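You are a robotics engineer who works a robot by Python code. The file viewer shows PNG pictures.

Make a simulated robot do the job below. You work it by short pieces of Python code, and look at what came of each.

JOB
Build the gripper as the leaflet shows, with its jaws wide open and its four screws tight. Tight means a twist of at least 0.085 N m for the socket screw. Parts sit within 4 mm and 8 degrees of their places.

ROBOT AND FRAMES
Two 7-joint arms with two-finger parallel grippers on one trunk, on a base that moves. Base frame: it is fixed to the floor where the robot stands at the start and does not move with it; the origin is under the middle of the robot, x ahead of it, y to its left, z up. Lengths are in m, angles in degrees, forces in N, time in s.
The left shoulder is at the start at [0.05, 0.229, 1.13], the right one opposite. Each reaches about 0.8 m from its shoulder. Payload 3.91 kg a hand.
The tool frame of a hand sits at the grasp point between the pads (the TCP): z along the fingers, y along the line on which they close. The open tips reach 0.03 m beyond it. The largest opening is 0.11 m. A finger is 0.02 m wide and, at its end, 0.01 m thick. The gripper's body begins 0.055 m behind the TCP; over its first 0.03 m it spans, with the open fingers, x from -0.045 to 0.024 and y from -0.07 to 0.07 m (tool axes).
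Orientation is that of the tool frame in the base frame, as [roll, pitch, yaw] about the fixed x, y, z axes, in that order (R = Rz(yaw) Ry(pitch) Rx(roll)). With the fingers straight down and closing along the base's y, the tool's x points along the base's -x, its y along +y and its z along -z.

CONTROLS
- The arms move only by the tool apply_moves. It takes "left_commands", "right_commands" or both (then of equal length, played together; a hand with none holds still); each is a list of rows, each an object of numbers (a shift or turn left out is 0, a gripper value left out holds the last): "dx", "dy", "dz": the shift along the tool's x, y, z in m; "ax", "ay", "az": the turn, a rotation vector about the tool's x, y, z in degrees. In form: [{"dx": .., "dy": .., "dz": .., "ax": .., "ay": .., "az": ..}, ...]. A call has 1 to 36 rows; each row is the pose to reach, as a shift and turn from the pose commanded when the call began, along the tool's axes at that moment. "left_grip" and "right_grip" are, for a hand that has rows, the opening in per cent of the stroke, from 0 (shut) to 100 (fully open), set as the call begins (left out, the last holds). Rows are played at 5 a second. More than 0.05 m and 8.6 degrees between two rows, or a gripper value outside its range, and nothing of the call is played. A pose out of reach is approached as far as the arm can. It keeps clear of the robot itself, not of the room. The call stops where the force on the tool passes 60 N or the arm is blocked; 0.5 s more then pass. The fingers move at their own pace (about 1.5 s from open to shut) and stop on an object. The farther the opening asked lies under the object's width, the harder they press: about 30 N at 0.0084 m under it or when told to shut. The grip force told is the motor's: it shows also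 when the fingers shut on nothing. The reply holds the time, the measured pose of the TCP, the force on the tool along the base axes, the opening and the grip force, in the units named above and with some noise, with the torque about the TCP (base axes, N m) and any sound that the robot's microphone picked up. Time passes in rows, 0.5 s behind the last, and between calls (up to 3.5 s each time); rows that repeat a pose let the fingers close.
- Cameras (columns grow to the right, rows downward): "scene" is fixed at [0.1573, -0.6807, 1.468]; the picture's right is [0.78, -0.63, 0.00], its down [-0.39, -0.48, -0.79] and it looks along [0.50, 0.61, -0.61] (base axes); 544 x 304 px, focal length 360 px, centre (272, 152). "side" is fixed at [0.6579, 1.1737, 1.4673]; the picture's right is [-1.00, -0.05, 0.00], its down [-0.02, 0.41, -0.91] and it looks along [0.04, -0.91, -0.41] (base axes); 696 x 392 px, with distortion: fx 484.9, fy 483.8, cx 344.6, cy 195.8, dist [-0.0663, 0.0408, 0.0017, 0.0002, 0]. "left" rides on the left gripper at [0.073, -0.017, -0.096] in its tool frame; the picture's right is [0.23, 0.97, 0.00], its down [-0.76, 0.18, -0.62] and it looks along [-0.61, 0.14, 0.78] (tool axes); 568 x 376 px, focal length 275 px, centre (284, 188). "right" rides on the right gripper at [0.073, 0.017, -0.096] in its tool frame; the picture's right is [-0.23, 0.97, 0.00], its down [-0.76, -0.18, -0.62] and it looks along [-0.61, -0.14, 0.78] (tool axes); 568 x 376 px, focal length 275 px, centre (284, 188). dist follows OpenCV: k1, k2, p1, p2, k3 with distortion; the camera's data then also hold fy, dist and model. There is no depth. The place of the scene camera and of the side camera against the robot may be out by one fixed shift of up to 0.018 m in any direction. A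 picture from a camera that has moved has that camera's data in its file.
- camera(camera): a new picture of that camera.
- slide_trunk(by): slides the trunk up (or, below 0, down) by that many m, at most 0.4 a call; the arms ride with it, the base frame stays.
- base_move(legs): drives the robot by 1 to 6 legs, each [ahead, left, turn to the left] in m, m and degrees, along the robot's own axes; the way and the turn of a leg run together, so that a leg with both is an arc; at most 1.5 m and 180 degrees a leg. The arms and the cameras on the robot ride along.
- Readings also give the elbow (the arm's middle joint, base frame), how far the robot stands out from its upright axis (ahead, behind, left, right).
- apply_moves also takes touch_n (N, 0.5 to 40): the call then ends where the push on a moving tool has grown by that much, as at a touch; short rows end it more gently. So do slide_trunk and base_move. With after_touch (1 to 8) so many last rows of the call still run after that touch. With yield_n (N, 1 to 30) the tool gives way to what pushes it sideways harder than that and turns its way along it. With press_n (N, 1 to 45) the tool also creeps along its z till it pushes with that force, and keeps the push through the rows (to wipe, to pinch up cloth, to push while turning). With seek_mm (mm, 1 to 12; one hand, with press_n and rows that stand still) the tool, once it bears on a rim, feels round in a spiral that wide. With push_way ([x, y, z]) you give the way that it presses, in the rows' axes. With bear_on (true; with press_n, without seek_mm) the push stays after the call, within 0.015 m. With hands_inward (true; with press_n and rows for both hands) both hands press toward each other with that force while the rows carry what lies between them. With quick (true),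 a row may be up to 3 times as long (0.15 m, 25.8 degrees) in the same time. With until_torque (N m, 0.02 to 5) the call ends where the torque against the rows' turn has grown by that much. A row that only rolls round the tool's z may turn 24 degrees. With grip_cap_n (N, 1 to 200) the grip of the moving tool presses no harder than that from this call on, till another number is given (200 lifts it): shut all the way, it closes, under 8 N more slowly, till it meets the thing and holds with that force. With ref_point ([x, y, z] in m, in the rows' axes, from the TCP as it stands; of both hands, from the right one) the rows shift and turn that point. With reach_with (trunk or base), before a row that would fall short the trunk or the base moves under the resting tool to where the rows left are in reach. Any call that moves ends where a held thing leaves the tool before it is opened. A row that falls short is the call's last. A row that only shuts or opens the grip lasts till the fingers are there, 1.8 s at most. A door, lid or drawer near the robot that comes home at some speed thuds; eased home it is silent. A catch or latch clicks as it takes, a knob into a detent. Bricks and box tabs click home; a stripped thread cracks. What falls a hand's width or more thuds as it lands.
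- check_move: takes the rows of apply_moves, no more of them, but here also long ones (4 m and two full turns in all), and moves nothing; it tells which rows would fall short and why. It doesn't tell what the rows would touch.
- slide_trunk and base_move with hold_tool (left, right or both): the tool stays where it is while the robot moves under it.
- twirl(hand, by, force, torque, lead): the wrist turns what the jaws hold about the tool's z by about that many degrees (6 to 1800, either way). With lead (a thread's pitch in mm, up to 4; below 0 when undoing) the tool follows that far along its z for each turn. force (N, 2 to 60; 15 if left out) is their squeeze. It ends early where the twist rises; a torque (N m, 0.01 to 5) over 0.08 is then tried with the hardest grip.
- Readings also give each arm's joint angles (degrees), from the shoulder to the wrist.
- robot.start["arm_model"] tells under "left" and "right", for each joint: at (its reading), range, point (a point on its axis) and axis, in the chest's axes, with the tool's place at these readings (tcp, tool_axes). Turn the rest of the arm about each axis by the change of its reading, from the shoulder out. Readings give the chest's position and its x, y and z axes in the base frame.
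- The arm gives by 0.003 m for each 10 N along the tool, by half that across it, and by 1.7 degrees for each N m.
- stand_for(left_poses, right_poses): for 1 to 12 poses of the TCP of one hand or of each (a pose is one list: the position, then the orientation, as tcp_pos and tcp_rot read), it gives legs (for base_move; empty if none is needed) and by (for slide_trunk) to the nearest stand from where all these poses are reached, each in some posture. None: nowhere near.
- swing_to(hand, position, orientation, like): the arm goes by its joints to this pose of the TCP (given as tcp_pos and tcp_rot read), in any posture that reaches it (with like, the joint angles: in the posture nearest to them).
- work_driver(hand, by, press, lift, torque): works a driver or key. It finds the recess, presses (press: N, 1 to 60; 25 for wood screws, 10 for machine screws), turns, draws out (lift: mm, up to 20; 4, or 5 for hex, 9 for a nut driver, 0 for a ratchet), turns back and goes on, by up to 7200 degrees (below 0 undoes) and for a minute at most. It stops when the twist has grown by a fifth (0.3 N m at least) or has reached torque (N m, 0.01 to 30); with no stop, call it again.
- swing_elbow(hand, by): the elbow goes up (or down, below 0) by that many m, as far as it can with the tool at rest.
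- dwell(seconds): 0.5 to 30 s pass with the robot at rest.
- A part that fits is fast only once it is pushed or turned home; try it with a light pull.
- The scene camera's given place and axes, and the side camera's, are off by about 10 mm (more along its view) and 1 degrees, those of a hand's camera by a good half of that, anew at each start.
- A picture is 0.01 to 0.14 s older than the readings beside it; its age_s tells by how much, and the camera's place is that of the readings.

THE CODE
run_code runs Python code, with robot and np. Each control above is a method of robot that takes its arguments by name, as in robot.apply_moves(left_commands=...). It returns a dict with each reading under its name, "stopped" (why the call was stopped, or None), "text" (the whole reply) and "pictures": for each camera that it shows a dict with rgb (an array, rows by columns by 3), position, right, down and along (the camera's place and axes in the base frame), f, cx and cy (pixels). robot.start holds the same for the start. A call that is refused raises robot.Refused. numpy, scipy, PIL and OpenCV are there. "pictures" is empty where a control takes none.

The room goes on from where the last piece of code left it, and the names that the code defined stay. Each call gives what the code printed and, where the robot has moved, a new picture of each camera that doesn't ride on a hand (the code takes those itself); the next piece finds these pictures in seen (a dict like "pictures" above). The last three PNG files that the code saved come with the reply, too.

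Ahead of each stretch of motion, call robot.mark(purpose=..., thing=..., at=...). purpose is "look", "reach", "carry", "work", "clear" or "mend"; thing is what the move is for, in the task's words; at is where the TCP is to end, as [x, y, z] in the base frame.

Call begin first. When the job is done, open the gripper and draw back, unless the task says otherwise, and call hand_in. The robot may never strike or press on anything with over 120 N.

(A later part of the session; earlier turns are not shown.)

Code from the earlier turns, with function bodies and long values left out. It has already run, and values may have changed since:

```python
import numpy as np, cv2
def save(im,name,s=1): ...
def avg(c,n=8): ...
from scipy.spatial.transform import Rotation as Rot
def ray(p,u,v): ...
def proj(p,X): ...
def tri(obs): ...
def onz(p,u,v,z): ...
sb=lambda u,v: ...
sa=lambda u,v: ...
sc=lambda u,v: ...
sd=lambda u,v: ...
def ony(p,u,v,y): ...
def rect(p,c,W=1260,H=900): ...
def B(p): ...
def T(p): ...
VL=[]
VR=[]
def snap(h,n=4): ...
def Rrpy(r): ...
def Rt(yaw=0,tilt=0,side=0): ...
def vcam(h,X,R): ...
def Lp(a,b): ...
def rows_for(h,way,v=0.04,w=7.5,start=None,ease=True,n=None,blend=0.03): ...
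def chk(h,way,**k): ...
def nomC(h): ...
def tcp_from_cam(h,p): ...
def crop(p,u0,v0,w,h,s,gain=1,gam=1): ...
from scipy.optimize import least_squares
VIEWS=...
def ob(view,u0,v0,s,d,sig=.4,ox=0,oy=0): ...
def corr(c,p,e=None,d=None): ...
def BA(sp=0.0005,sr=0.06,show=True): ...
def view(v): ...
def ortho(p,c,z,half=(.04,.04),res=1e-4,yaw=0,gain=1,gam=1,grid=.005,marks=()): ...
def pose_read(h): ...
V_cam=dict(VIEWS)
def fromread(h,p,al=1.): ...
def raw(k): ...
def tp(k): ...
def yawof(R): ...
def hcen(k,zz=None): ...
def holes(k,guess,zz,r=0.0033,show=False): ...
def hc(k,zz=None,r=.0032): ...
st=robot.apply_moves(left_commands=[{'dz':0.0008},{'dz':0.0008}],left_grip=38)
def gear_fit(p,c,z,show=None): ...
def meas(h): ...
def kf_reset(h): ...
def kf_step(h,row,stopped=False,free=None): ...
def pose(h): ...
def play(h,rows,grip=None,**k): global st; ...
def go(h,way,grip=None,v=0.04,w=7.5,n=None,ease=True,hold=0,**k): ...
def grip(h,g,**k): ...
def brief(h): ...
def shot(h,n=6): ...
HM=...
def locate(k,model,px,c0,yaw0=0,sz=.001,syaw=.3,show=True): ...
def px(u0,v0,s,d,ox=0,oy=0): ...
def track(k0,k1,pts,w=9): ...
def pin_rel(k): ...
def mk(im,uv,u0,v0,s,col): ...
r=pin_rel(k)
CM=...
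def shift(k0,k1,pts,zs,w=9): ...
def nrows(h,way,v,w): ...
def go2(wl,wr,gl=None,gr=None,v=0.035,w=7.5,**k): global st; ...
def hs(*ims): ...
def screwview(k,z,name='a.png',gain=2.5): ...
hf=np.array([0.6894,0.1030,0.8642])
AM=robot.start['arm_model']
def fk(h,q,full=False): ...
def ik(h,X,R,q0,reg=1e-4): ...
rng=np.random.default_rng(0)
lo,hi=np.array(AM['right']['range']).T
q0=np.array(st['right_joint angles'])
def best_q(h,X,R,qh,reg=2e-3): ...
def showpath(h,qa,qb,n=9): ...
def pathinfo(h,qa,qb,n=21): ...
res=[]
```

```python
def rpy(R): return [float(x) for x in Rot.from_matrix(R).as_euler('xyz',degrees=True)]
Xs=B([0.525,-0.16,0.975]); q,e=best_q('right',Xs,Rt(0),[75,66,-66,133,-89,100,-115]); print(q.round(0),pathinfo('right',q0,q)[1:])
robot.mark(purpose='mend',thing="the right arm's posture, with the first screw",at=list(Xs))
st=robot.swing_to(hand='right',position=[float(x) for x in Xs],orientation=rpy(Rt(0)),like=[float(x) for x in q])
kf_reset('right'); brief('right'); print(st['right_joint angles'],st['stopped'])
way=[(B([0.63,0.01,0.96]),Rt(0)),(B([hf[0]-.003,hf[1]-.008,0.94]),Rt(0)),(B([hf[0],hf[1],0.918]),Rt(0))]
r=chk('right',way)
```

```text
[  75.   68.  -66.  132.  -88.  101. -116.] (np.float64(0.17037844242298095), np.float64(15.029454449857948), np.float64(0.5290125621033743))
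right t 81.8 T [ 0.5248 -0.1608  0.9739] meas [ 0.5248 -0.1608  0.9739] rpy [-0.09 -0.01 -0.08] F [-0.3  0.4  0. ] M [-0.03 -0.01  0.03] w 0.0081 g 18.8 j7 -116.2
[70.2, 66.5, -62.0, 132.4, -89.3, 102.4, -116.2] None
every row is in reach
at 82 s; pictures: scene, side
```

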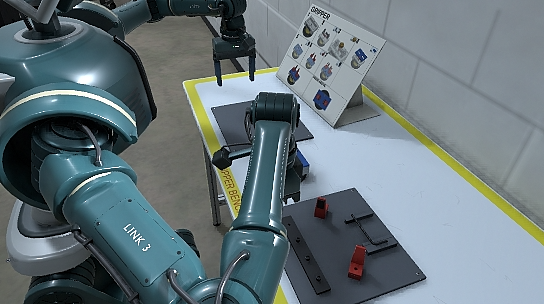

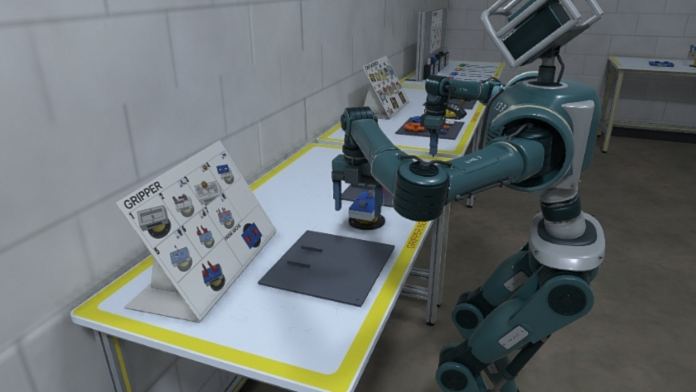

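```python
robot.mark(purpose='carry',thing='the first screw',at=list(B([hf[0],hf[1],0.902])))
go('right',way,v=0.035)
k=shot('right',12); save(crop(VIEWS[k][1],140,0,300,240,5,gain=1.3),'a.png'); save(crop(VIEWS[k][1],245,105,75,75,12,gain=2),'b.png')
print(st['right_joint angles'])
```

```text
right t 84.4 T [0.6881 0.1046 0.9189] meas [0.6874 0.1054 0.9193] rpy [-0.03  0.01 -0.03] F [-0.8 -0.2 -0.6] M [-0.   -0.02  0.01] w 0.0081 g 18.1 j7 -113.7
view R7
[79.5, 7.8, -80.1, 75.8, -102.2, 95.6, -113.7]
at 84 s; pictures: scene, side, a.png, b.png
```

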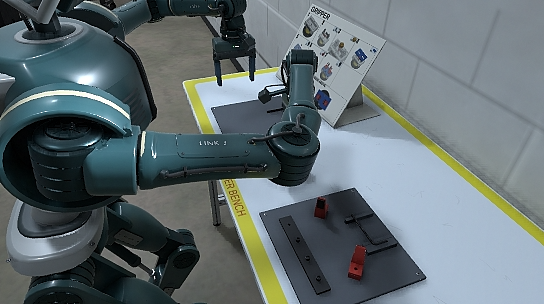

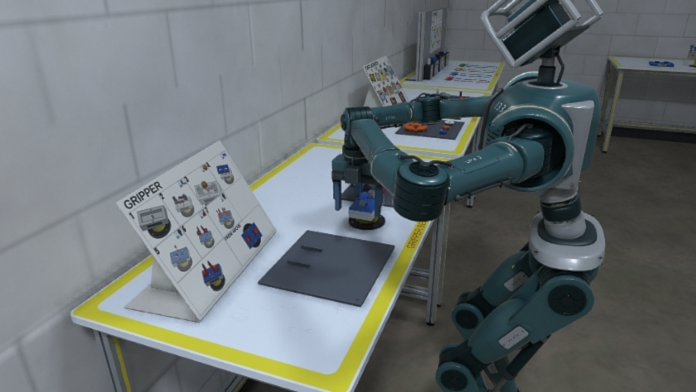

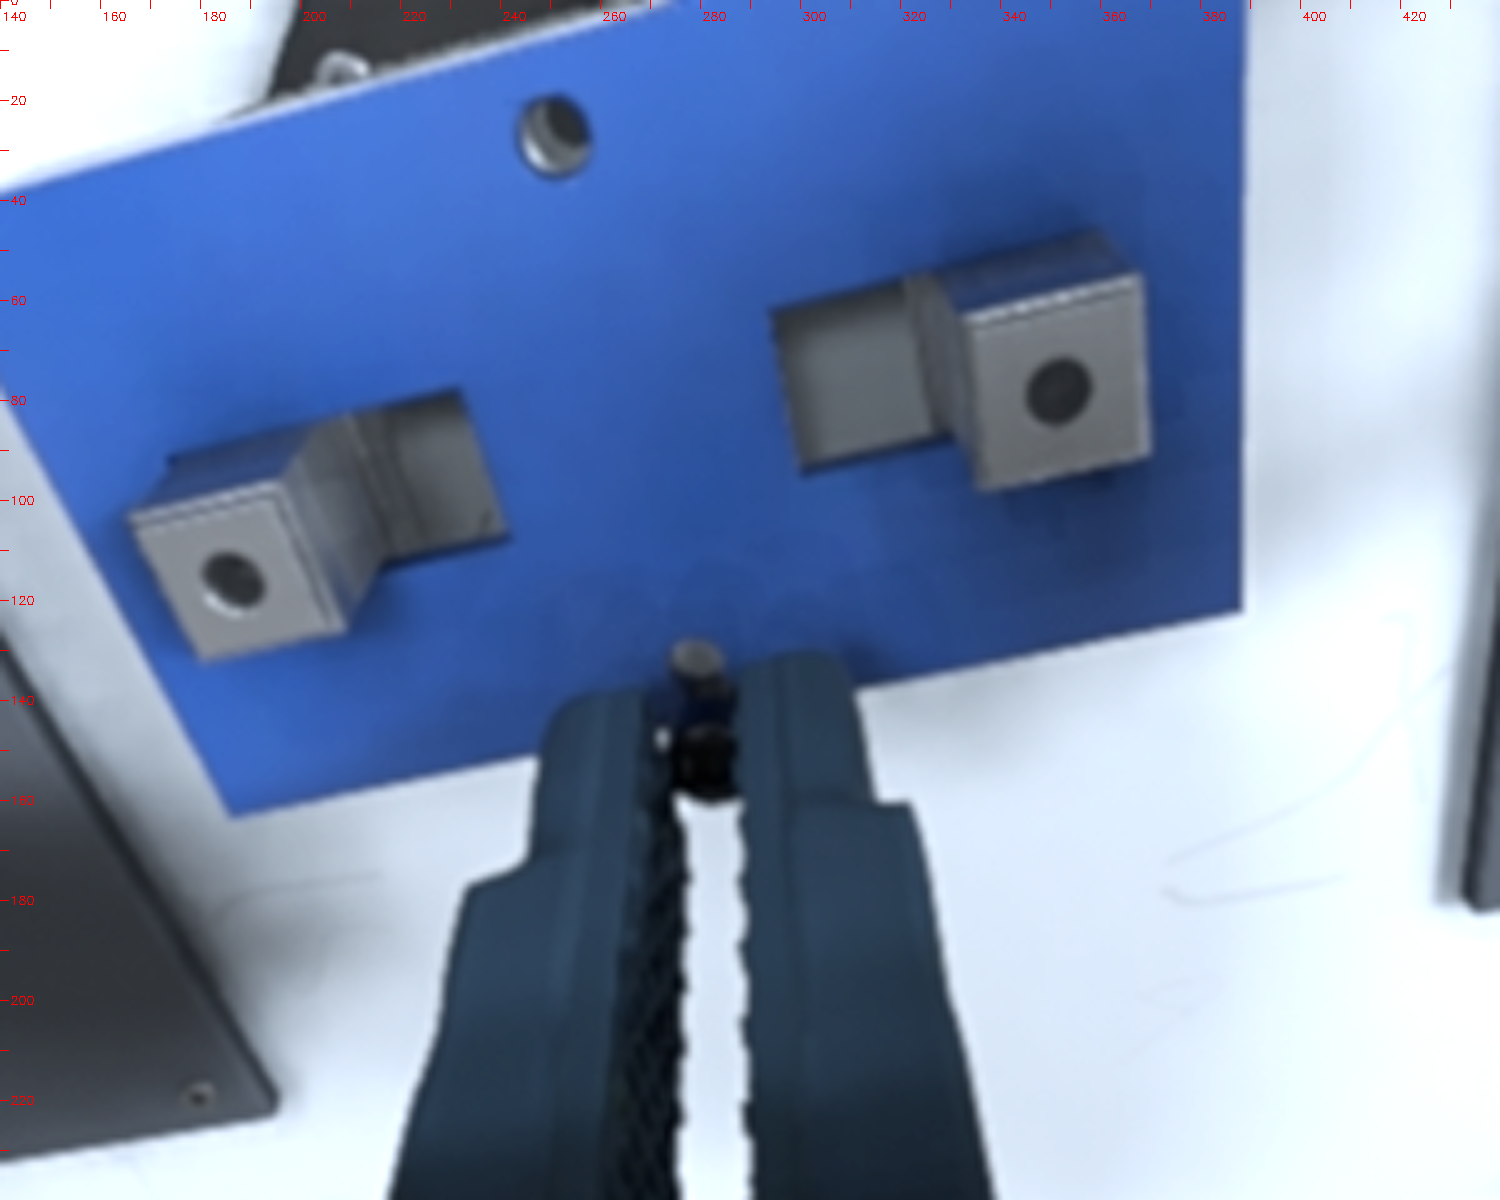

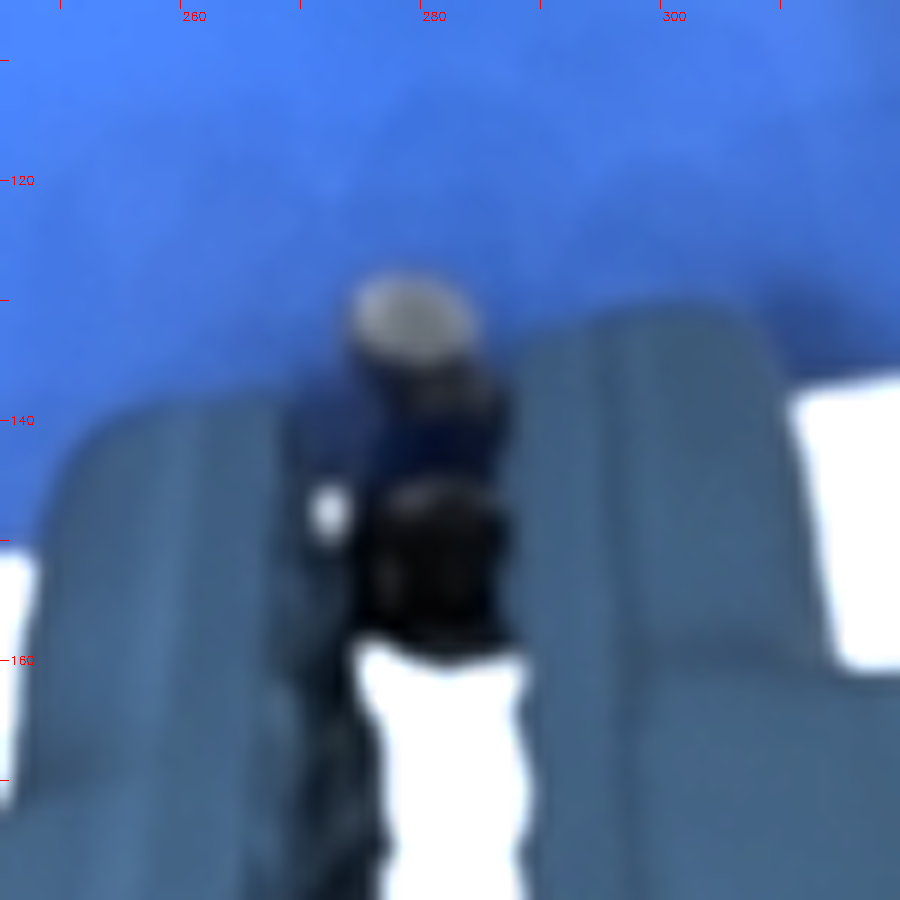

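```python
d=dict(chn=(555,136),cfr=(231,819),cfl=(1243,611),s1nl=(461,387),s1fl=(512,540),s2nr=(768,312),s2fr=(801,477),s1nr=(166,459))
C0=np.array([0.6617,0.1032,0.864])
c,y=locate('R7',CM,px(140,0,5,d),C0,0,sz=.002,syaw=1)
ch,yh=locate('R7',HM,px(140,0,5,dict(pR=(231,584),pL=(1059,392))),c-[0,0,.005],0,sz=.0004,syaw=1)
print('cover rel',c-ch)
qr=corr('right',vcam('right',np.zeros(3),np.eye(3)))
def cyl(im,q,c,r,u0,v0,s,col):
    a=np.linspace(0,2*np.pi,40); P_=proj(q,np.c_[c[0]+r*np.cos(a),c[1]+r*np.sin(a),np.full(40,c[2])])
    cv2.polylines(im,[((P_-[u0,v0])*s).astype(np.int32)],True,col,1)
def screw_overlay(k,x=0,y=0,zt=.0285,L=.015,gain=2):
    im=crop(VIEWS[k][1],262,122,42,45,18,gain=gain)
    cyl(im,qr,(x,y,zt),.00425,262,122,18,(255,0,0)); cyl(im,qr,(x,y,zt+.005),.00425,262,122,18,(255,255,0)); cyl(im,qr,(x,y,zt+L),.0025,262,122,18,(0,255,0)); return im
im=screw_overlay('R7'); p=raw('R7')
for dz,col in((0,(0,255,255)),(-.005,(255,0,255))): cyl(im,p,B(c+[.02755,0,dz]),.0034,262,122,18,col)
save(hs(screw_overlay('R6'),im),'a.png')
X,R=pose('right'); print('tcp rel hole',T(X)-(c+[.02755,0,0]))
```

```text
locate [0.6634 0.1018 0.8628 0.1567] res px {'chn': [0.1, 0.5], 'cfr': [0.1, -0.1], 'cfl': [0.1, 0.0], 's1nl': [-0.1, -0.5], 's1fl': [0.5, 0.7], 's2nr': [-0.3, -0.6], 's2fr': [-0.2, 0.3], 's1nr': [-0.2, -0.3]}
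locate [0.6634 0.102  0.8582 0.1928] res px {'pR': [0.3, -0.2], 'pL': [-0.3, 0.0]}
cover rel [ 0.0001 -0.0002  0.0046]
tcp rel hole [-0.0029  0.0028  0.0561]
at 84 s; pictures: a.png
```

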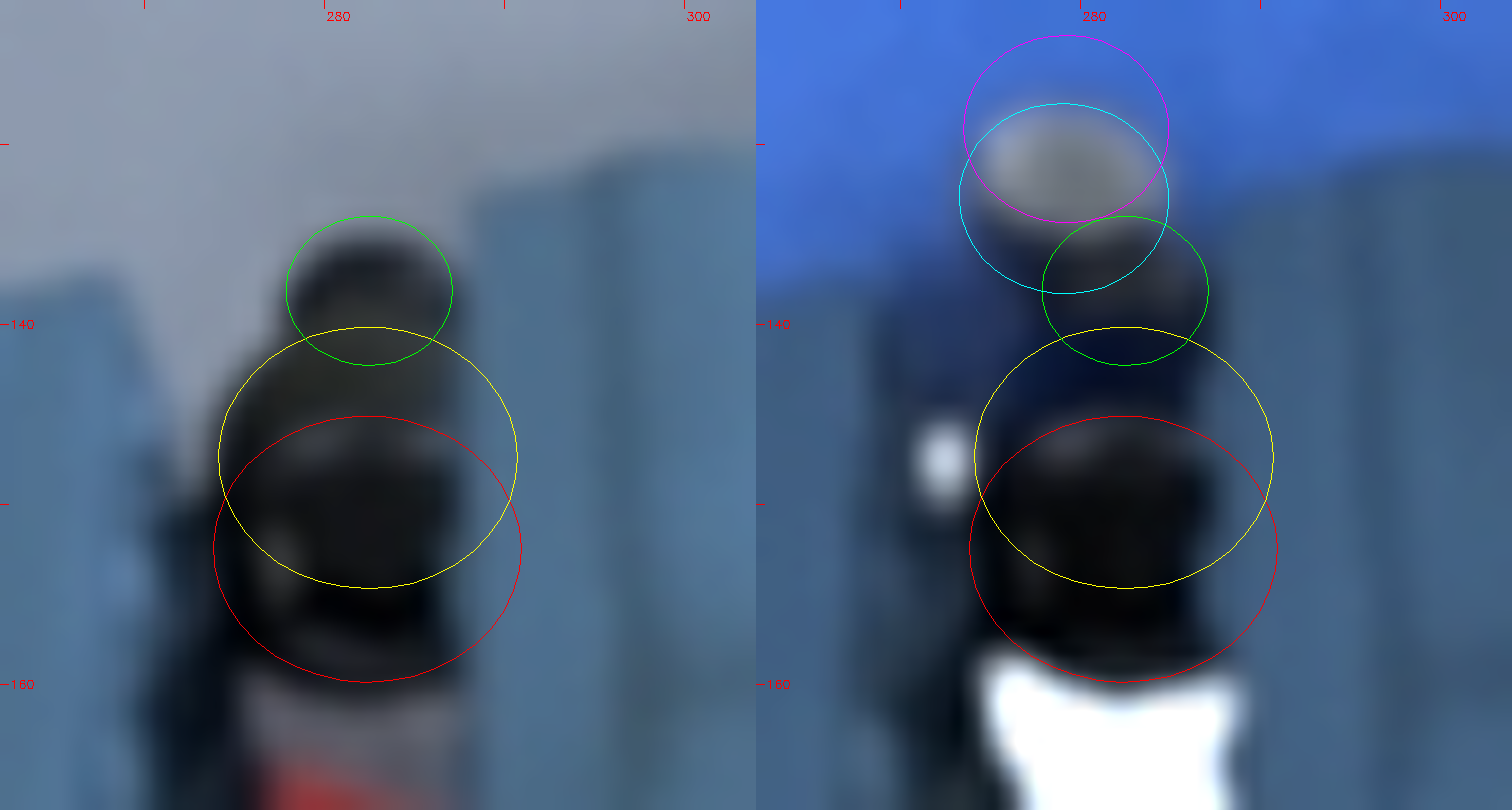

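```python
refR=px(140,0,5,dict(chn=(555,136),cfr=(231,819),cfl=(1243,611),s1nl=(461,387),s1fl=(512,540),s2nr=(768,312),s2fr=(801,477)))
def refine_pts(k,k0,pts,model,cguess,w=6):
    "predict the points in view k from the model, then correlate with the patches of view k0 (both rectified)"
    out={}
    for n,uv in pts.items():
        zz=cguess[2]+model[n][2]*1e-3
        a0=T(onz(raw(k0),*uv,REF[k0][2]+model[n][2]*1e-3)); g=np.array(cguess)+(a0-REF[k0])
        A=ortho(raw(k0),a0,a0[2],(.004,.004),res=1e-4,grid=0).astype(np.float32); Bq=ortho(raw(k),g,zz,(.008,.008),res=1e-4,grid=0).astype(np.float32)
        s=cv2.matchTemplate(Bq,A,cv2.TM_CCOEFF_NORMED); i,j=np.unravel_index(s.argmax(),s.shape)
        if s.max()<.75: continue
        P_=g+np.array([-(i-(s.shape[0]-1)/2),-(j-(s.shape[1]-1)/2),0])*1e-4
        out[n]=tuple(proj(raw(k),B(P_))[0])
    return out
REF={'R7':c.copy()}
Xt=T(X)
go('right',[(B(Xt+[.0029,-.0027,-.004]),R),(B(Xt+[.0029,-.0027,-.010]),R)],v=0.004)
k=shot('right',12)
c,y=locate(k,CM,refine_pts(k,'R7',refR,CM,c),c,0,sz=.002,syaw=1)
X,R=pose('right'); print('tcp rel hole',T(X)-(c+[.02755,0,0]))
save(crop(VIEWS[k][1],245,105,75,75,12,gain=2),'b.png')
```

```text
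right t 85.5 T [0.6912 0.1012 0.9093] meas [0.6914 0.1003 0.9098] rpy [-0.05 -0.   -0.07] F [ 0.5 -0.4 -0.5] M [0.01 0.   0.01] w 0.0081 g 18.8 j7 -114.6
view R8
locate [0.6628 0.1026 0.8629 0.0821] res px {'chn': [0.1, 0.3], 'cfr': [-0.0, -0.1], 'cfl': [-0.0, 0.1], 's1nl': [-0.0, -0.6], 's1fl': [0.3, 0.9], 's2nr': [-0.2, -0.6], 's2fr': [-0.2, 0.0]}
tcp rel hole [ 0.0008 -0.0014  0.0464]
at 86 s; pictures: scene, side, b.png
```

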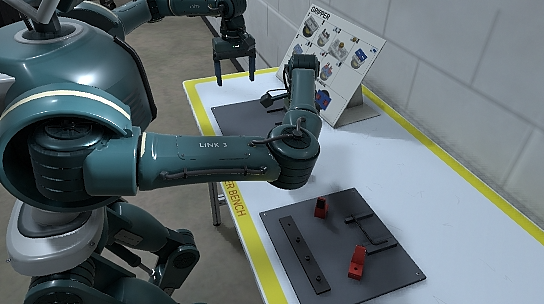

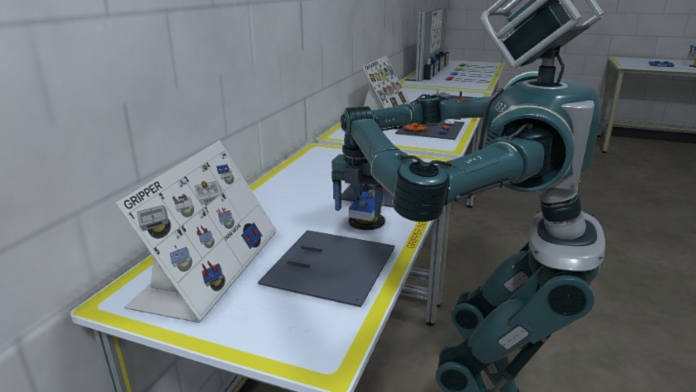

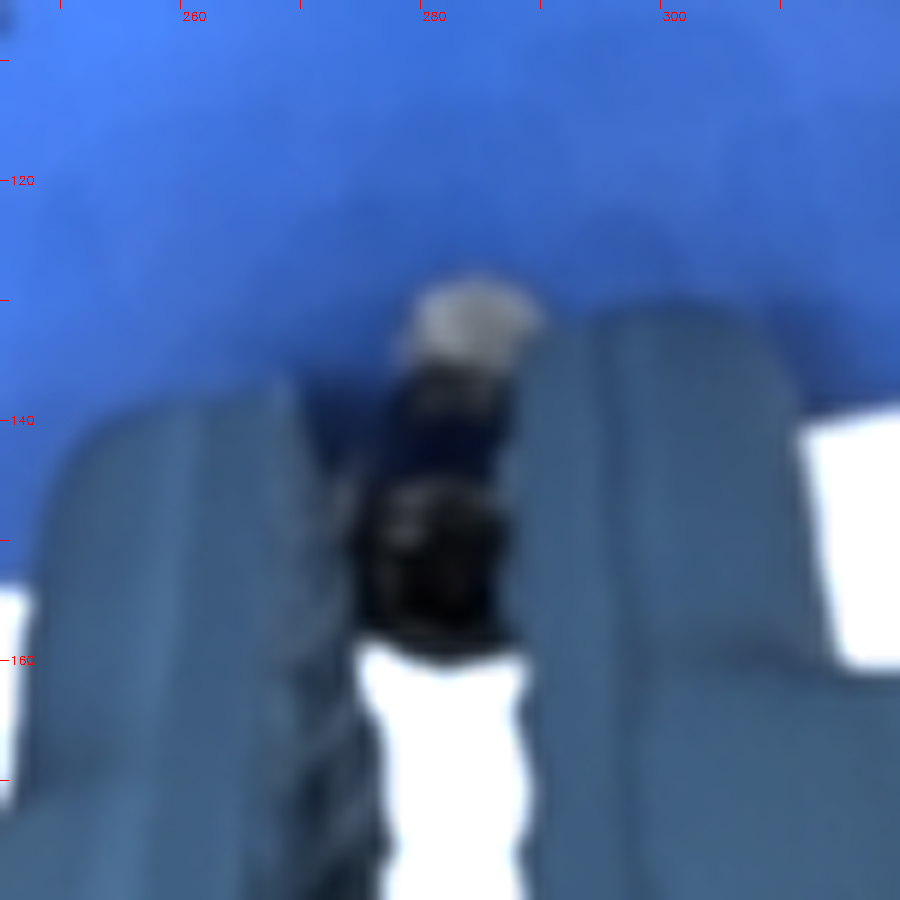

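```python
Xt=T(X); cC=c.copy()
go('right',[(B(Xt+[-.0005,.0009,-.0015]),R),(B(Xt+[-.0005,.0009,-.0115]),R)],v=0.0015,touch_n=3,ease=False)
k=shot('right',12)
c,y=locate(k,CM,refine_pts(k,'R7',refR,CM,c),c,0,sz=.002,syaw=1)
X,R=pose('right'); print('tcp rel hole',T(X)-(c+[.02755,0,0]))
save(crop(VIEWS[k][1],245,105,75,75,12,gain=2),'b.png')
```

```text
right t 86.7 T [0.691  0.1021 0.9092] meas [0.6918 0.1019 0.9092] rpy [-0.06  0.01 -0.08] F [ 0.1 -0.1  0.9] M [0.   0.02 0.  ] w 0.0081 g 18.2 j7 -114.7
   ["stopped in row 3 (right hand): the force on the tool changed by as much as was asked; the commanded pose now lies on the row's line, as far along as the tool got"]
view R9
locate [0.6624 0.1023 0.8638 0.0684] res px {'chn': [0.1, 0.4], 'cfr': [-0.0, -0.1], 'cfl': [0.1, 0.2], 's1nl': [-0.1, -0.7], 's1fl': [0.5, 0.8], 's2nr': [-0.3, -0.7], 's2fr': [-0.3, 0.2]}
tcp rel hole [ 0.0011 -0.0003  0.0455]
at 87 s; pictures: scene, side, b.png
```

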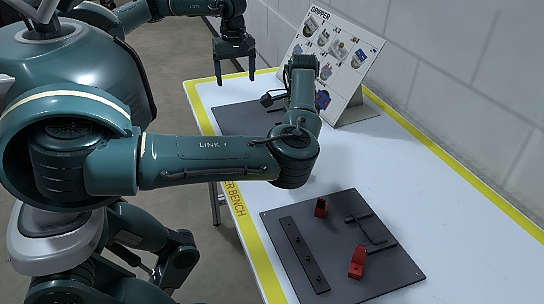

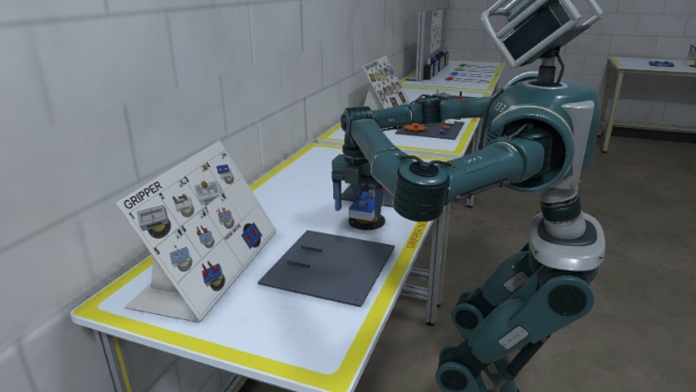

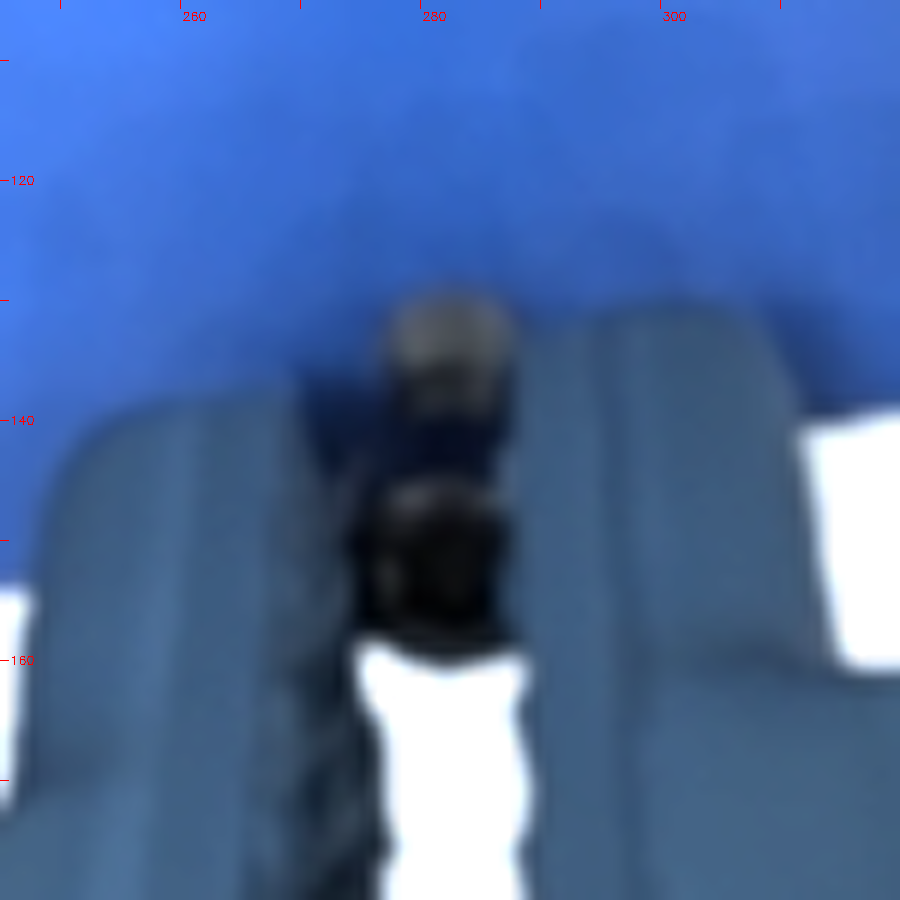

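```python
def shot(h,n=6):
    p=snap(h,n); k=('L' if h=='left' else 'R')+str(len(VL if h=='left' else VR)); V_cam[k]=(h,p); q=dict(p)
    Xm,Rm=meas(h); Xk,Rk=pose(h); q.update(vcam(h,Xm+.25*(Xk-Xm),Rk)); VIEWS[k]=(h,q); print('view',k); return k
def relhole(k,sgn=1):
    global c
    c,y=locate(k,CM,refine_pts(k,'R7',refR,CM,c),c,0,sz=.003,syaw=1,show=False)
    r=T(tp(k)[0])-(c+[sgn*.02755,0,0]); print('tcp rel hole',r); return r
X,R=pose('right'); Xt=T(X)
go('right',[(B(Xt+[0,0,.0015]),R),(B(Xt+[-.0019,.0002,.002]),R),(B(Xt+[-.0019,.0002,.0015]),R)],n=4,ease=False)
k=shot('right',12); r=relhole(k); save(crop(VIEWS[k][1],245,105,75,75,12,gain=2),'b.png')
```

```text
right t 87.8 T [0.6892 0.1024 0.911 ] meas [0.6896 0.1026 0.9113] rpy [-0.08  0.01 -0.09] F [ 0.3 -0.2 -0.1] M [-0.01  0.01 -0.03] w 0.0081 g 18.0 j7 -114.3
view R10
tcp rel hole [-0.0006  0.0008  0.0469]
at 88 s; pictures: scene, side, b.png
```

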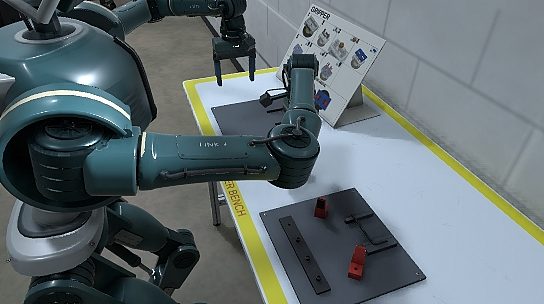

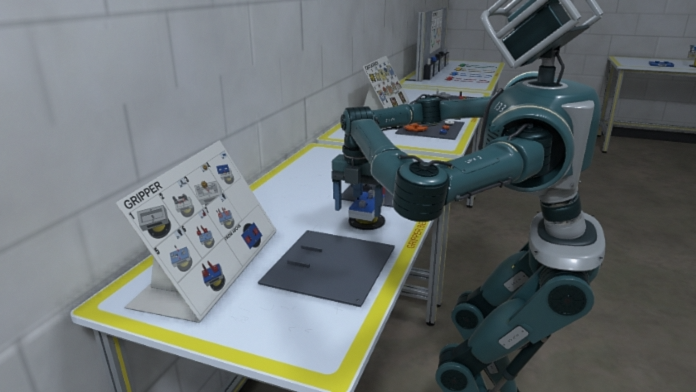

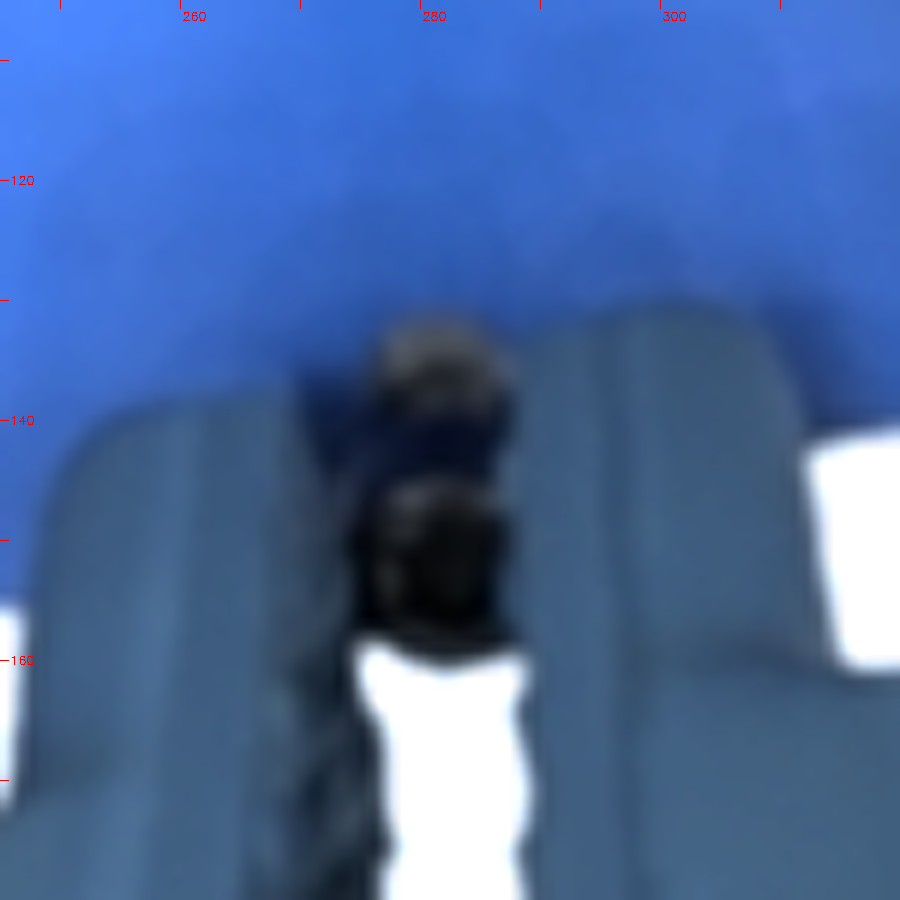

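```python
X,R=pose('right'); Xt=T(X)
go('right',[(B(Xt+[-.0005,-.0004,-.0005]),R),(B(Xt+[-.0005,-.0004,-.012]),R)],v=0.0012,touch_n=3,ease=False)
k=shot('right',12); r=relhole(k); save(crop(VIEWS[k][1],245,105,75,75,12,gain=2),'b.png')
```

```text
right t 89.9 T [0.6893 0.1022 0.9036] meas [0.6909 0.1029 0.9036] rpy [-0.09  0.01 -0.09] F [-0.5  0.8  1. ] M [ 0.01 -0.03  0.  ] w 0.008 g 18.1 j7 -114.4
   ["stopped in row 8 (right hand): the force on the tool changed by as much as was asked; the commanded pose now lies on the row's line, as far along as the tool got"]
view R11
tcp rel hole [-0.0006  0.0007  0.0395]
at 90 s; pictures: scene, side, b.png
```

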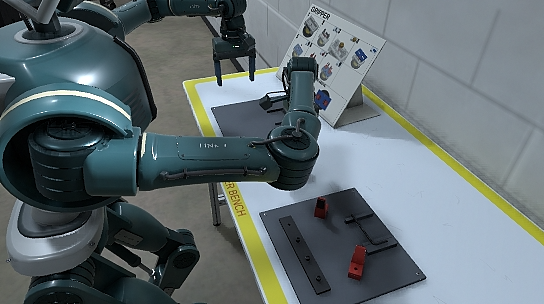

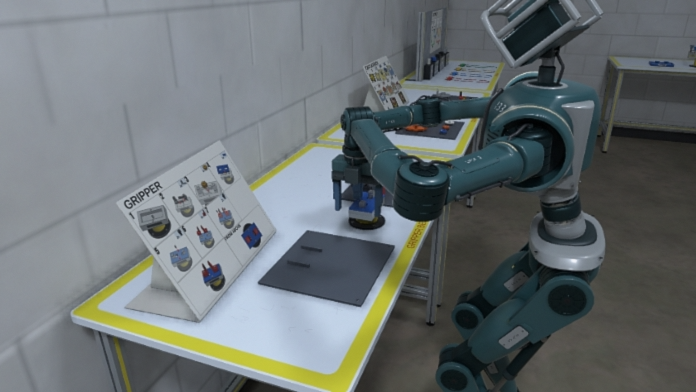

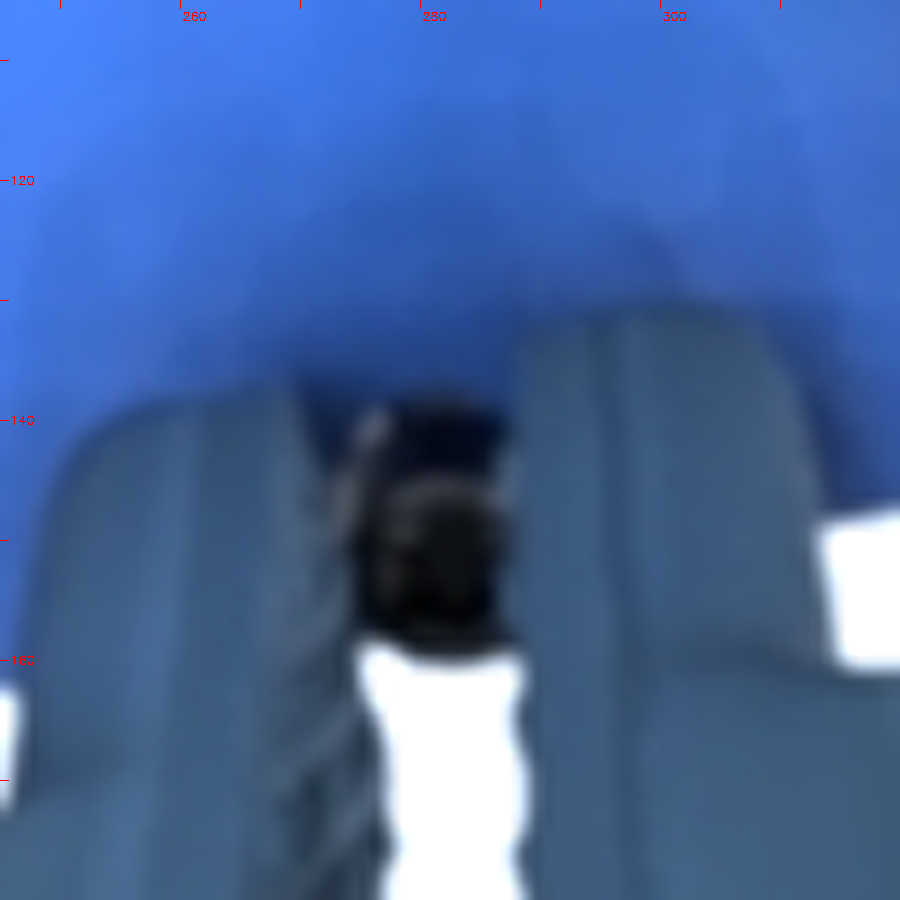

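```python
robot.mark(purpose='work',thing='the first screw',at=list(B([0.6895,0.103,0.899])))
rows=[dict(az=float(a)) for a in np.arange(20,241,20)]
try:
    play('right',rows,press_n=3,ref_point=[-0.0009,0,0.04],until_torque=0.15)
except robot.Refused as e:
    print('refused',e)
print(st['text'])
k=shot('right',12); save(crop(VIEWS[k][1],140,0,300,240,5,gain=1.3),'a.png')
```

```text
right t 92.8 T [0.69   0.1027 0.902 ] meas [0.69   0.1027 0.902 ] rpy [  0.12  -0.4  119.95] F [-3.6  3.2  1.3] M [0.1  0.06 0.  ] w 0.008 g 18.1 j7 120.9
clock: 92.8
left_tcp_pos: [0.6816, 0.1543, 0.9878]
left_tcp_rot: [-179.9, 0.1, -108.2]
left_wrist_force: [-0.3, 0.3, 0.1]
left_ft_torque: [-0.01, 0.01, -0.01]
left_width: 0.0863
left_gripper_force: 0.1
left_joint angles: [86.9, 62.5, -78.6, 116.1, -87.6, 98.5, -36.1]
left_elbow: [0.5705, 0.4319, 1.1341]
right_tcp_pos: [0.6871, -0.1178, 0.9018]
right_tcp_rot: [179.9, 0.4, -78.3]
right_wrist_force: [-2.4, 4.2, 1.3]
right_ft_torque: [0.11, 0.03, 0.0]
right_width: 0.008
right_gripper_force: 18.1
right_joint angles: [66.8, 4.6, -64.0, 75.1, -119.1, 105.0, 120.9]
right_elbow: [0.4587, -0.3027, 1.0237]
right joints allow a turn about the tool's z of: [60.0, -290.0]
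trunk travel left (down, up): [-0.359, 0.144]
robot x, y, heading: [0.2153, 0.0271, -18.6]
stands out: [0.555, 0.295, 0.561, 0.305]
chest position: [0.2153, 0.0279, 1.1386]
chest axes: [[0.9482, -0.3176, 0.0004], [0.3176, 0.9482, -0.0004], [-0.0003, 0.0005, 1.0]]
view R12
at 93 s; pictures: scene, side, a.png
```

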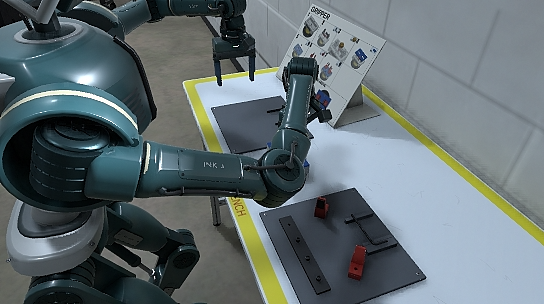

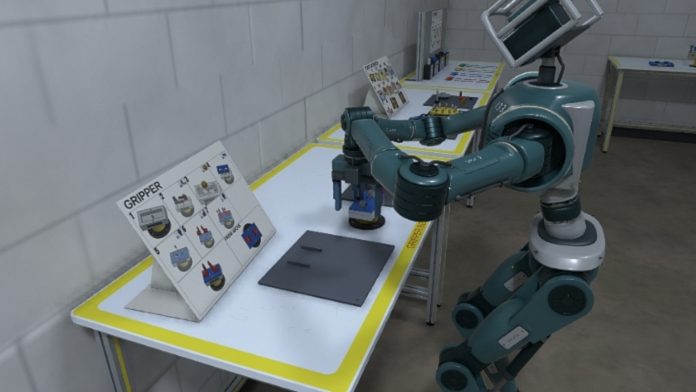

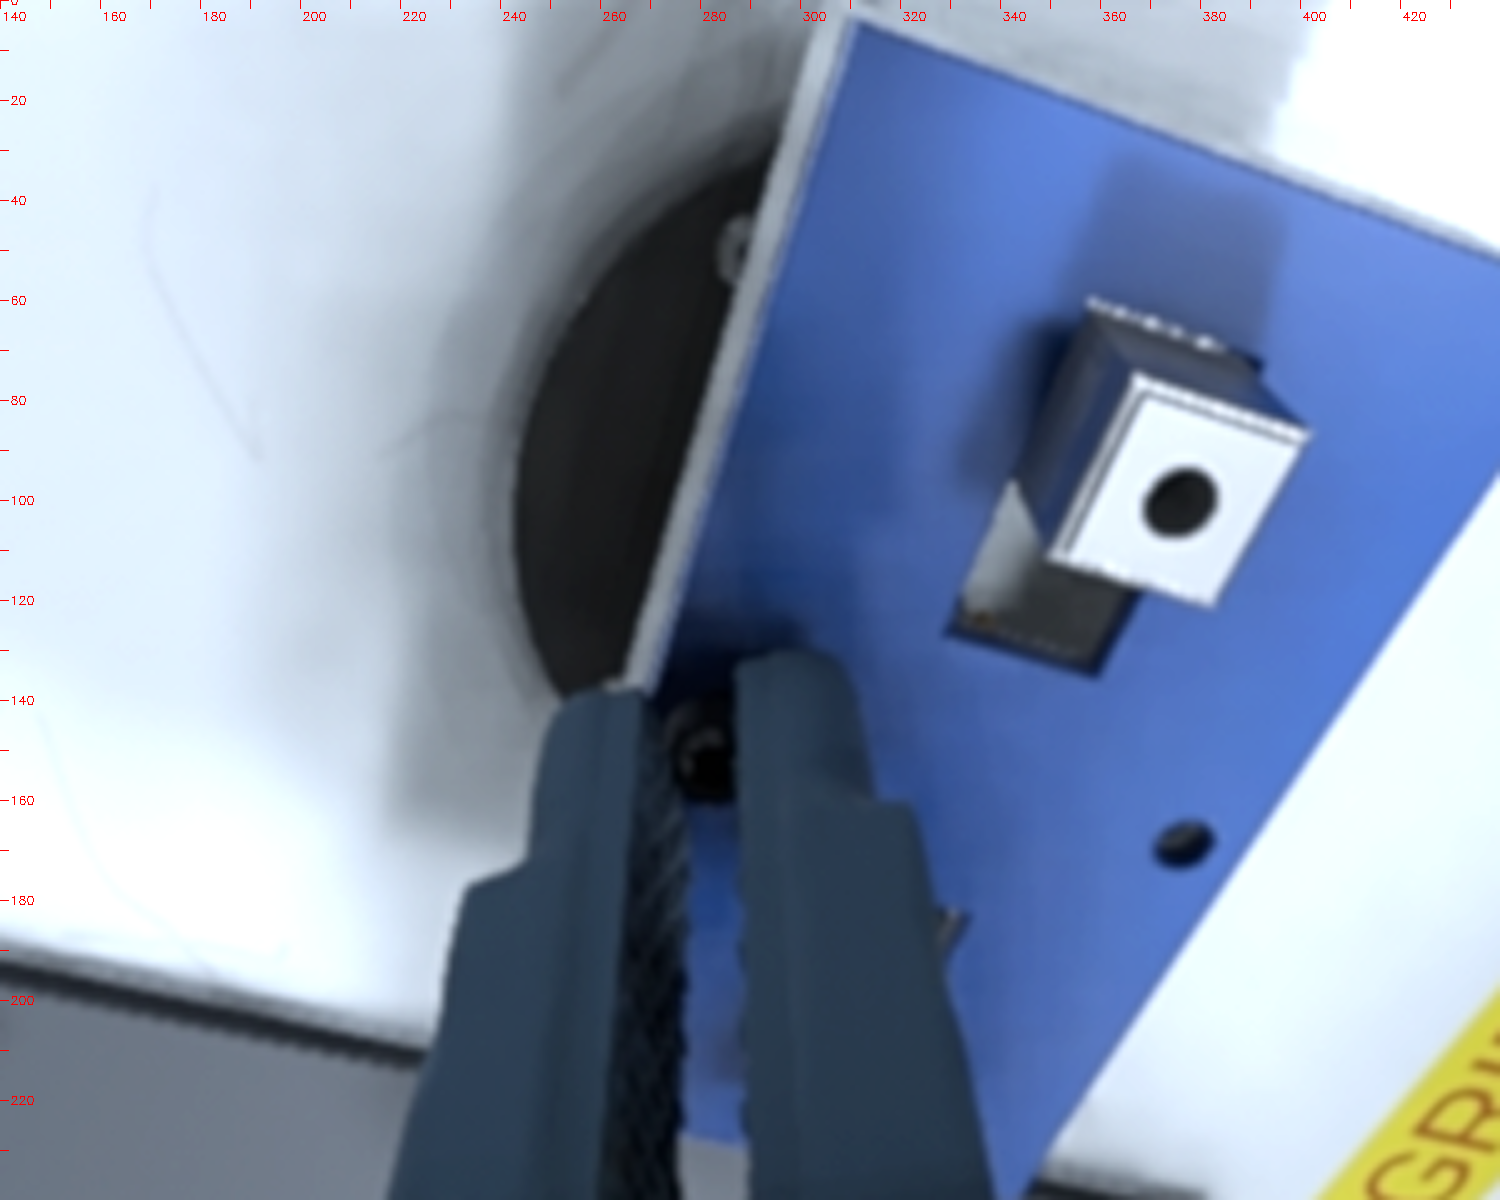

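```python
c,y=locate('R12',CM,px(140,0,5,dict(cfr=(857,18),chn=(1184,845),s1nl=(1100,678),s1fl=(941,634))),c,0,sz=.002,syaw=.3)
X,R=tp('R12'); print('tcp rel',T(X)-(c+[.02755,0,0]))
save(screw_overlay('R12',-.0009,0,.030,.015,gain=3),'a.png')
```

```text
locate [0.6616 0.1033 0.8637 0.1599] res px {'cfr': [0.1, -0.1], 'chn': [0.2, -0.1], 's1nl': [-0.4, 0.2], 's1fl': [0.1, 0.0]}
tcp rel [ 0.0008 -0.0006  0.0383]
at 93 s; pictures: a.png
```

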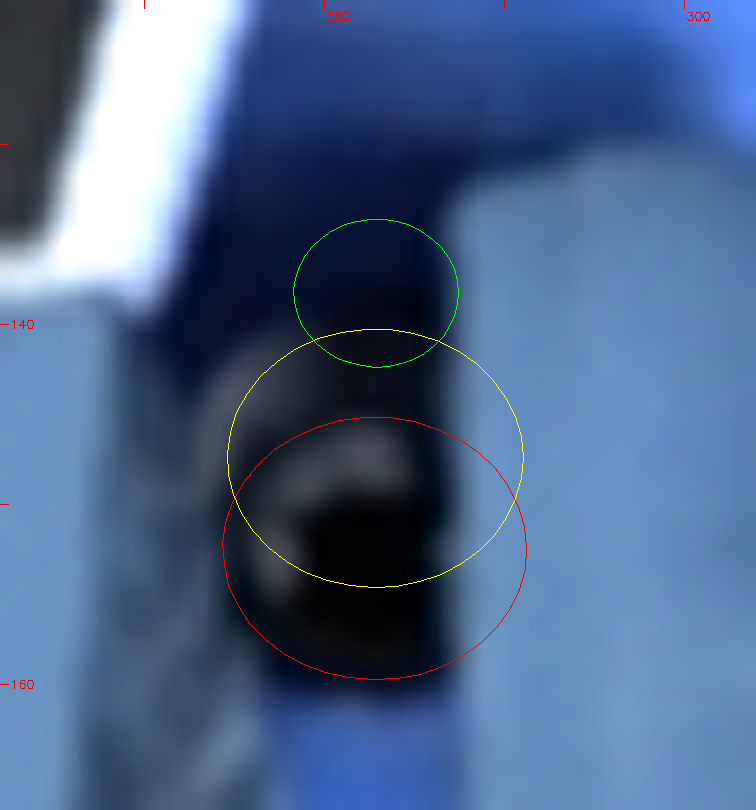

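```python
def roll(h,ang,shift=(0,0,0),grip=None,pre=0,step=23.,**k):
    "roll about the tool's z, with a small shift (table frame) in the first row"
    X,R=pose(h); d=R.T@B(shift); n=max(1,int(np.ceil(abs(ang)/step)))
    base=dict(dx=float(d[0]),dy=float(d[1]),dz=float(d[2]))
    rows=[dict(dx=0.)]*pre+([dict(base)] if np.linalg.norm(d)>0 else [])+[dict(base,az=float(ang*(i+1)/n)) for i in range(n)]
    return play(h,rows,grip,**k)
roll('right',-210,(-.0012,.001,-.0008),grip=16,pre=1)
k=shot('right',12); save(crop(VIEWS[k][1],140,0,300,240,5,gain=1.3),'a.png'); r=relhole(k); print(st['text'])
```

```text
right t 96.3 T [0.6895 0.1022 0.9007] meas [0.6897 0.1018 0.9005] rpy [  0.03   0.26 -30.  ] F [0.  0.5 0.4] M [-0.01  0.02  0.01] w 0.0178 g 0.1 j7 -84.3
view R13
tcp rel hole [-0.0004  0.0002  0.0371]
clock: 96.3
left_tcp_pos: [0.6817, 0.1539, 0.9877]
left_tcp_rot: [-179.9, 0.1, -108.2]
left_wrist_force: [-0.2, 0.4, 0.2]
left_ft_torque: [-0.01, 0.01, 0.01]
left_width: 0.0863
left_gripper_force: 0.1
left_joint angles: [86.8, 62.6, -78.6, 116.1, -87.7, 98.4, -36.1]
left_elbow: [0.57, 0.4308, 1.1345]
right_tcp_pos: [0.6866, -0.1188, 0.9004]
right_tcp_rot: [-179.9, 0.0, 131.9]
right_wrist_force: [0.2, 0.5, 0.4]
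right_ft_torque: [0.0, 0.02, 0.01]
right_width: 0.0178
right_gripper_force: 0.1
right_joint angles: [79.5, 8.4, -83.7, 75.3, -101.2, 92.0, -84.3]
right_elbow: [0.4708, -0.3279, 1.0816]
right joints allow a turn about the tool's z of: [270.0, -80.0]
trunk travel left (down, up): [-0.359, 0.144]
robot x, y, heading: [0.2152, 0.0271, -18.6]
stands out: [0.543, 0.295, 0.56, 0.317]
chest position: [0.2159, 0.0283, 1.138]
chest axes: [[0.9482, -0.3177, 0.0], [0.3177, 0.9482, 0.0], [0.0, 0.0, 1.0]]
at 96 s; pictures: scene, side, a.png
```

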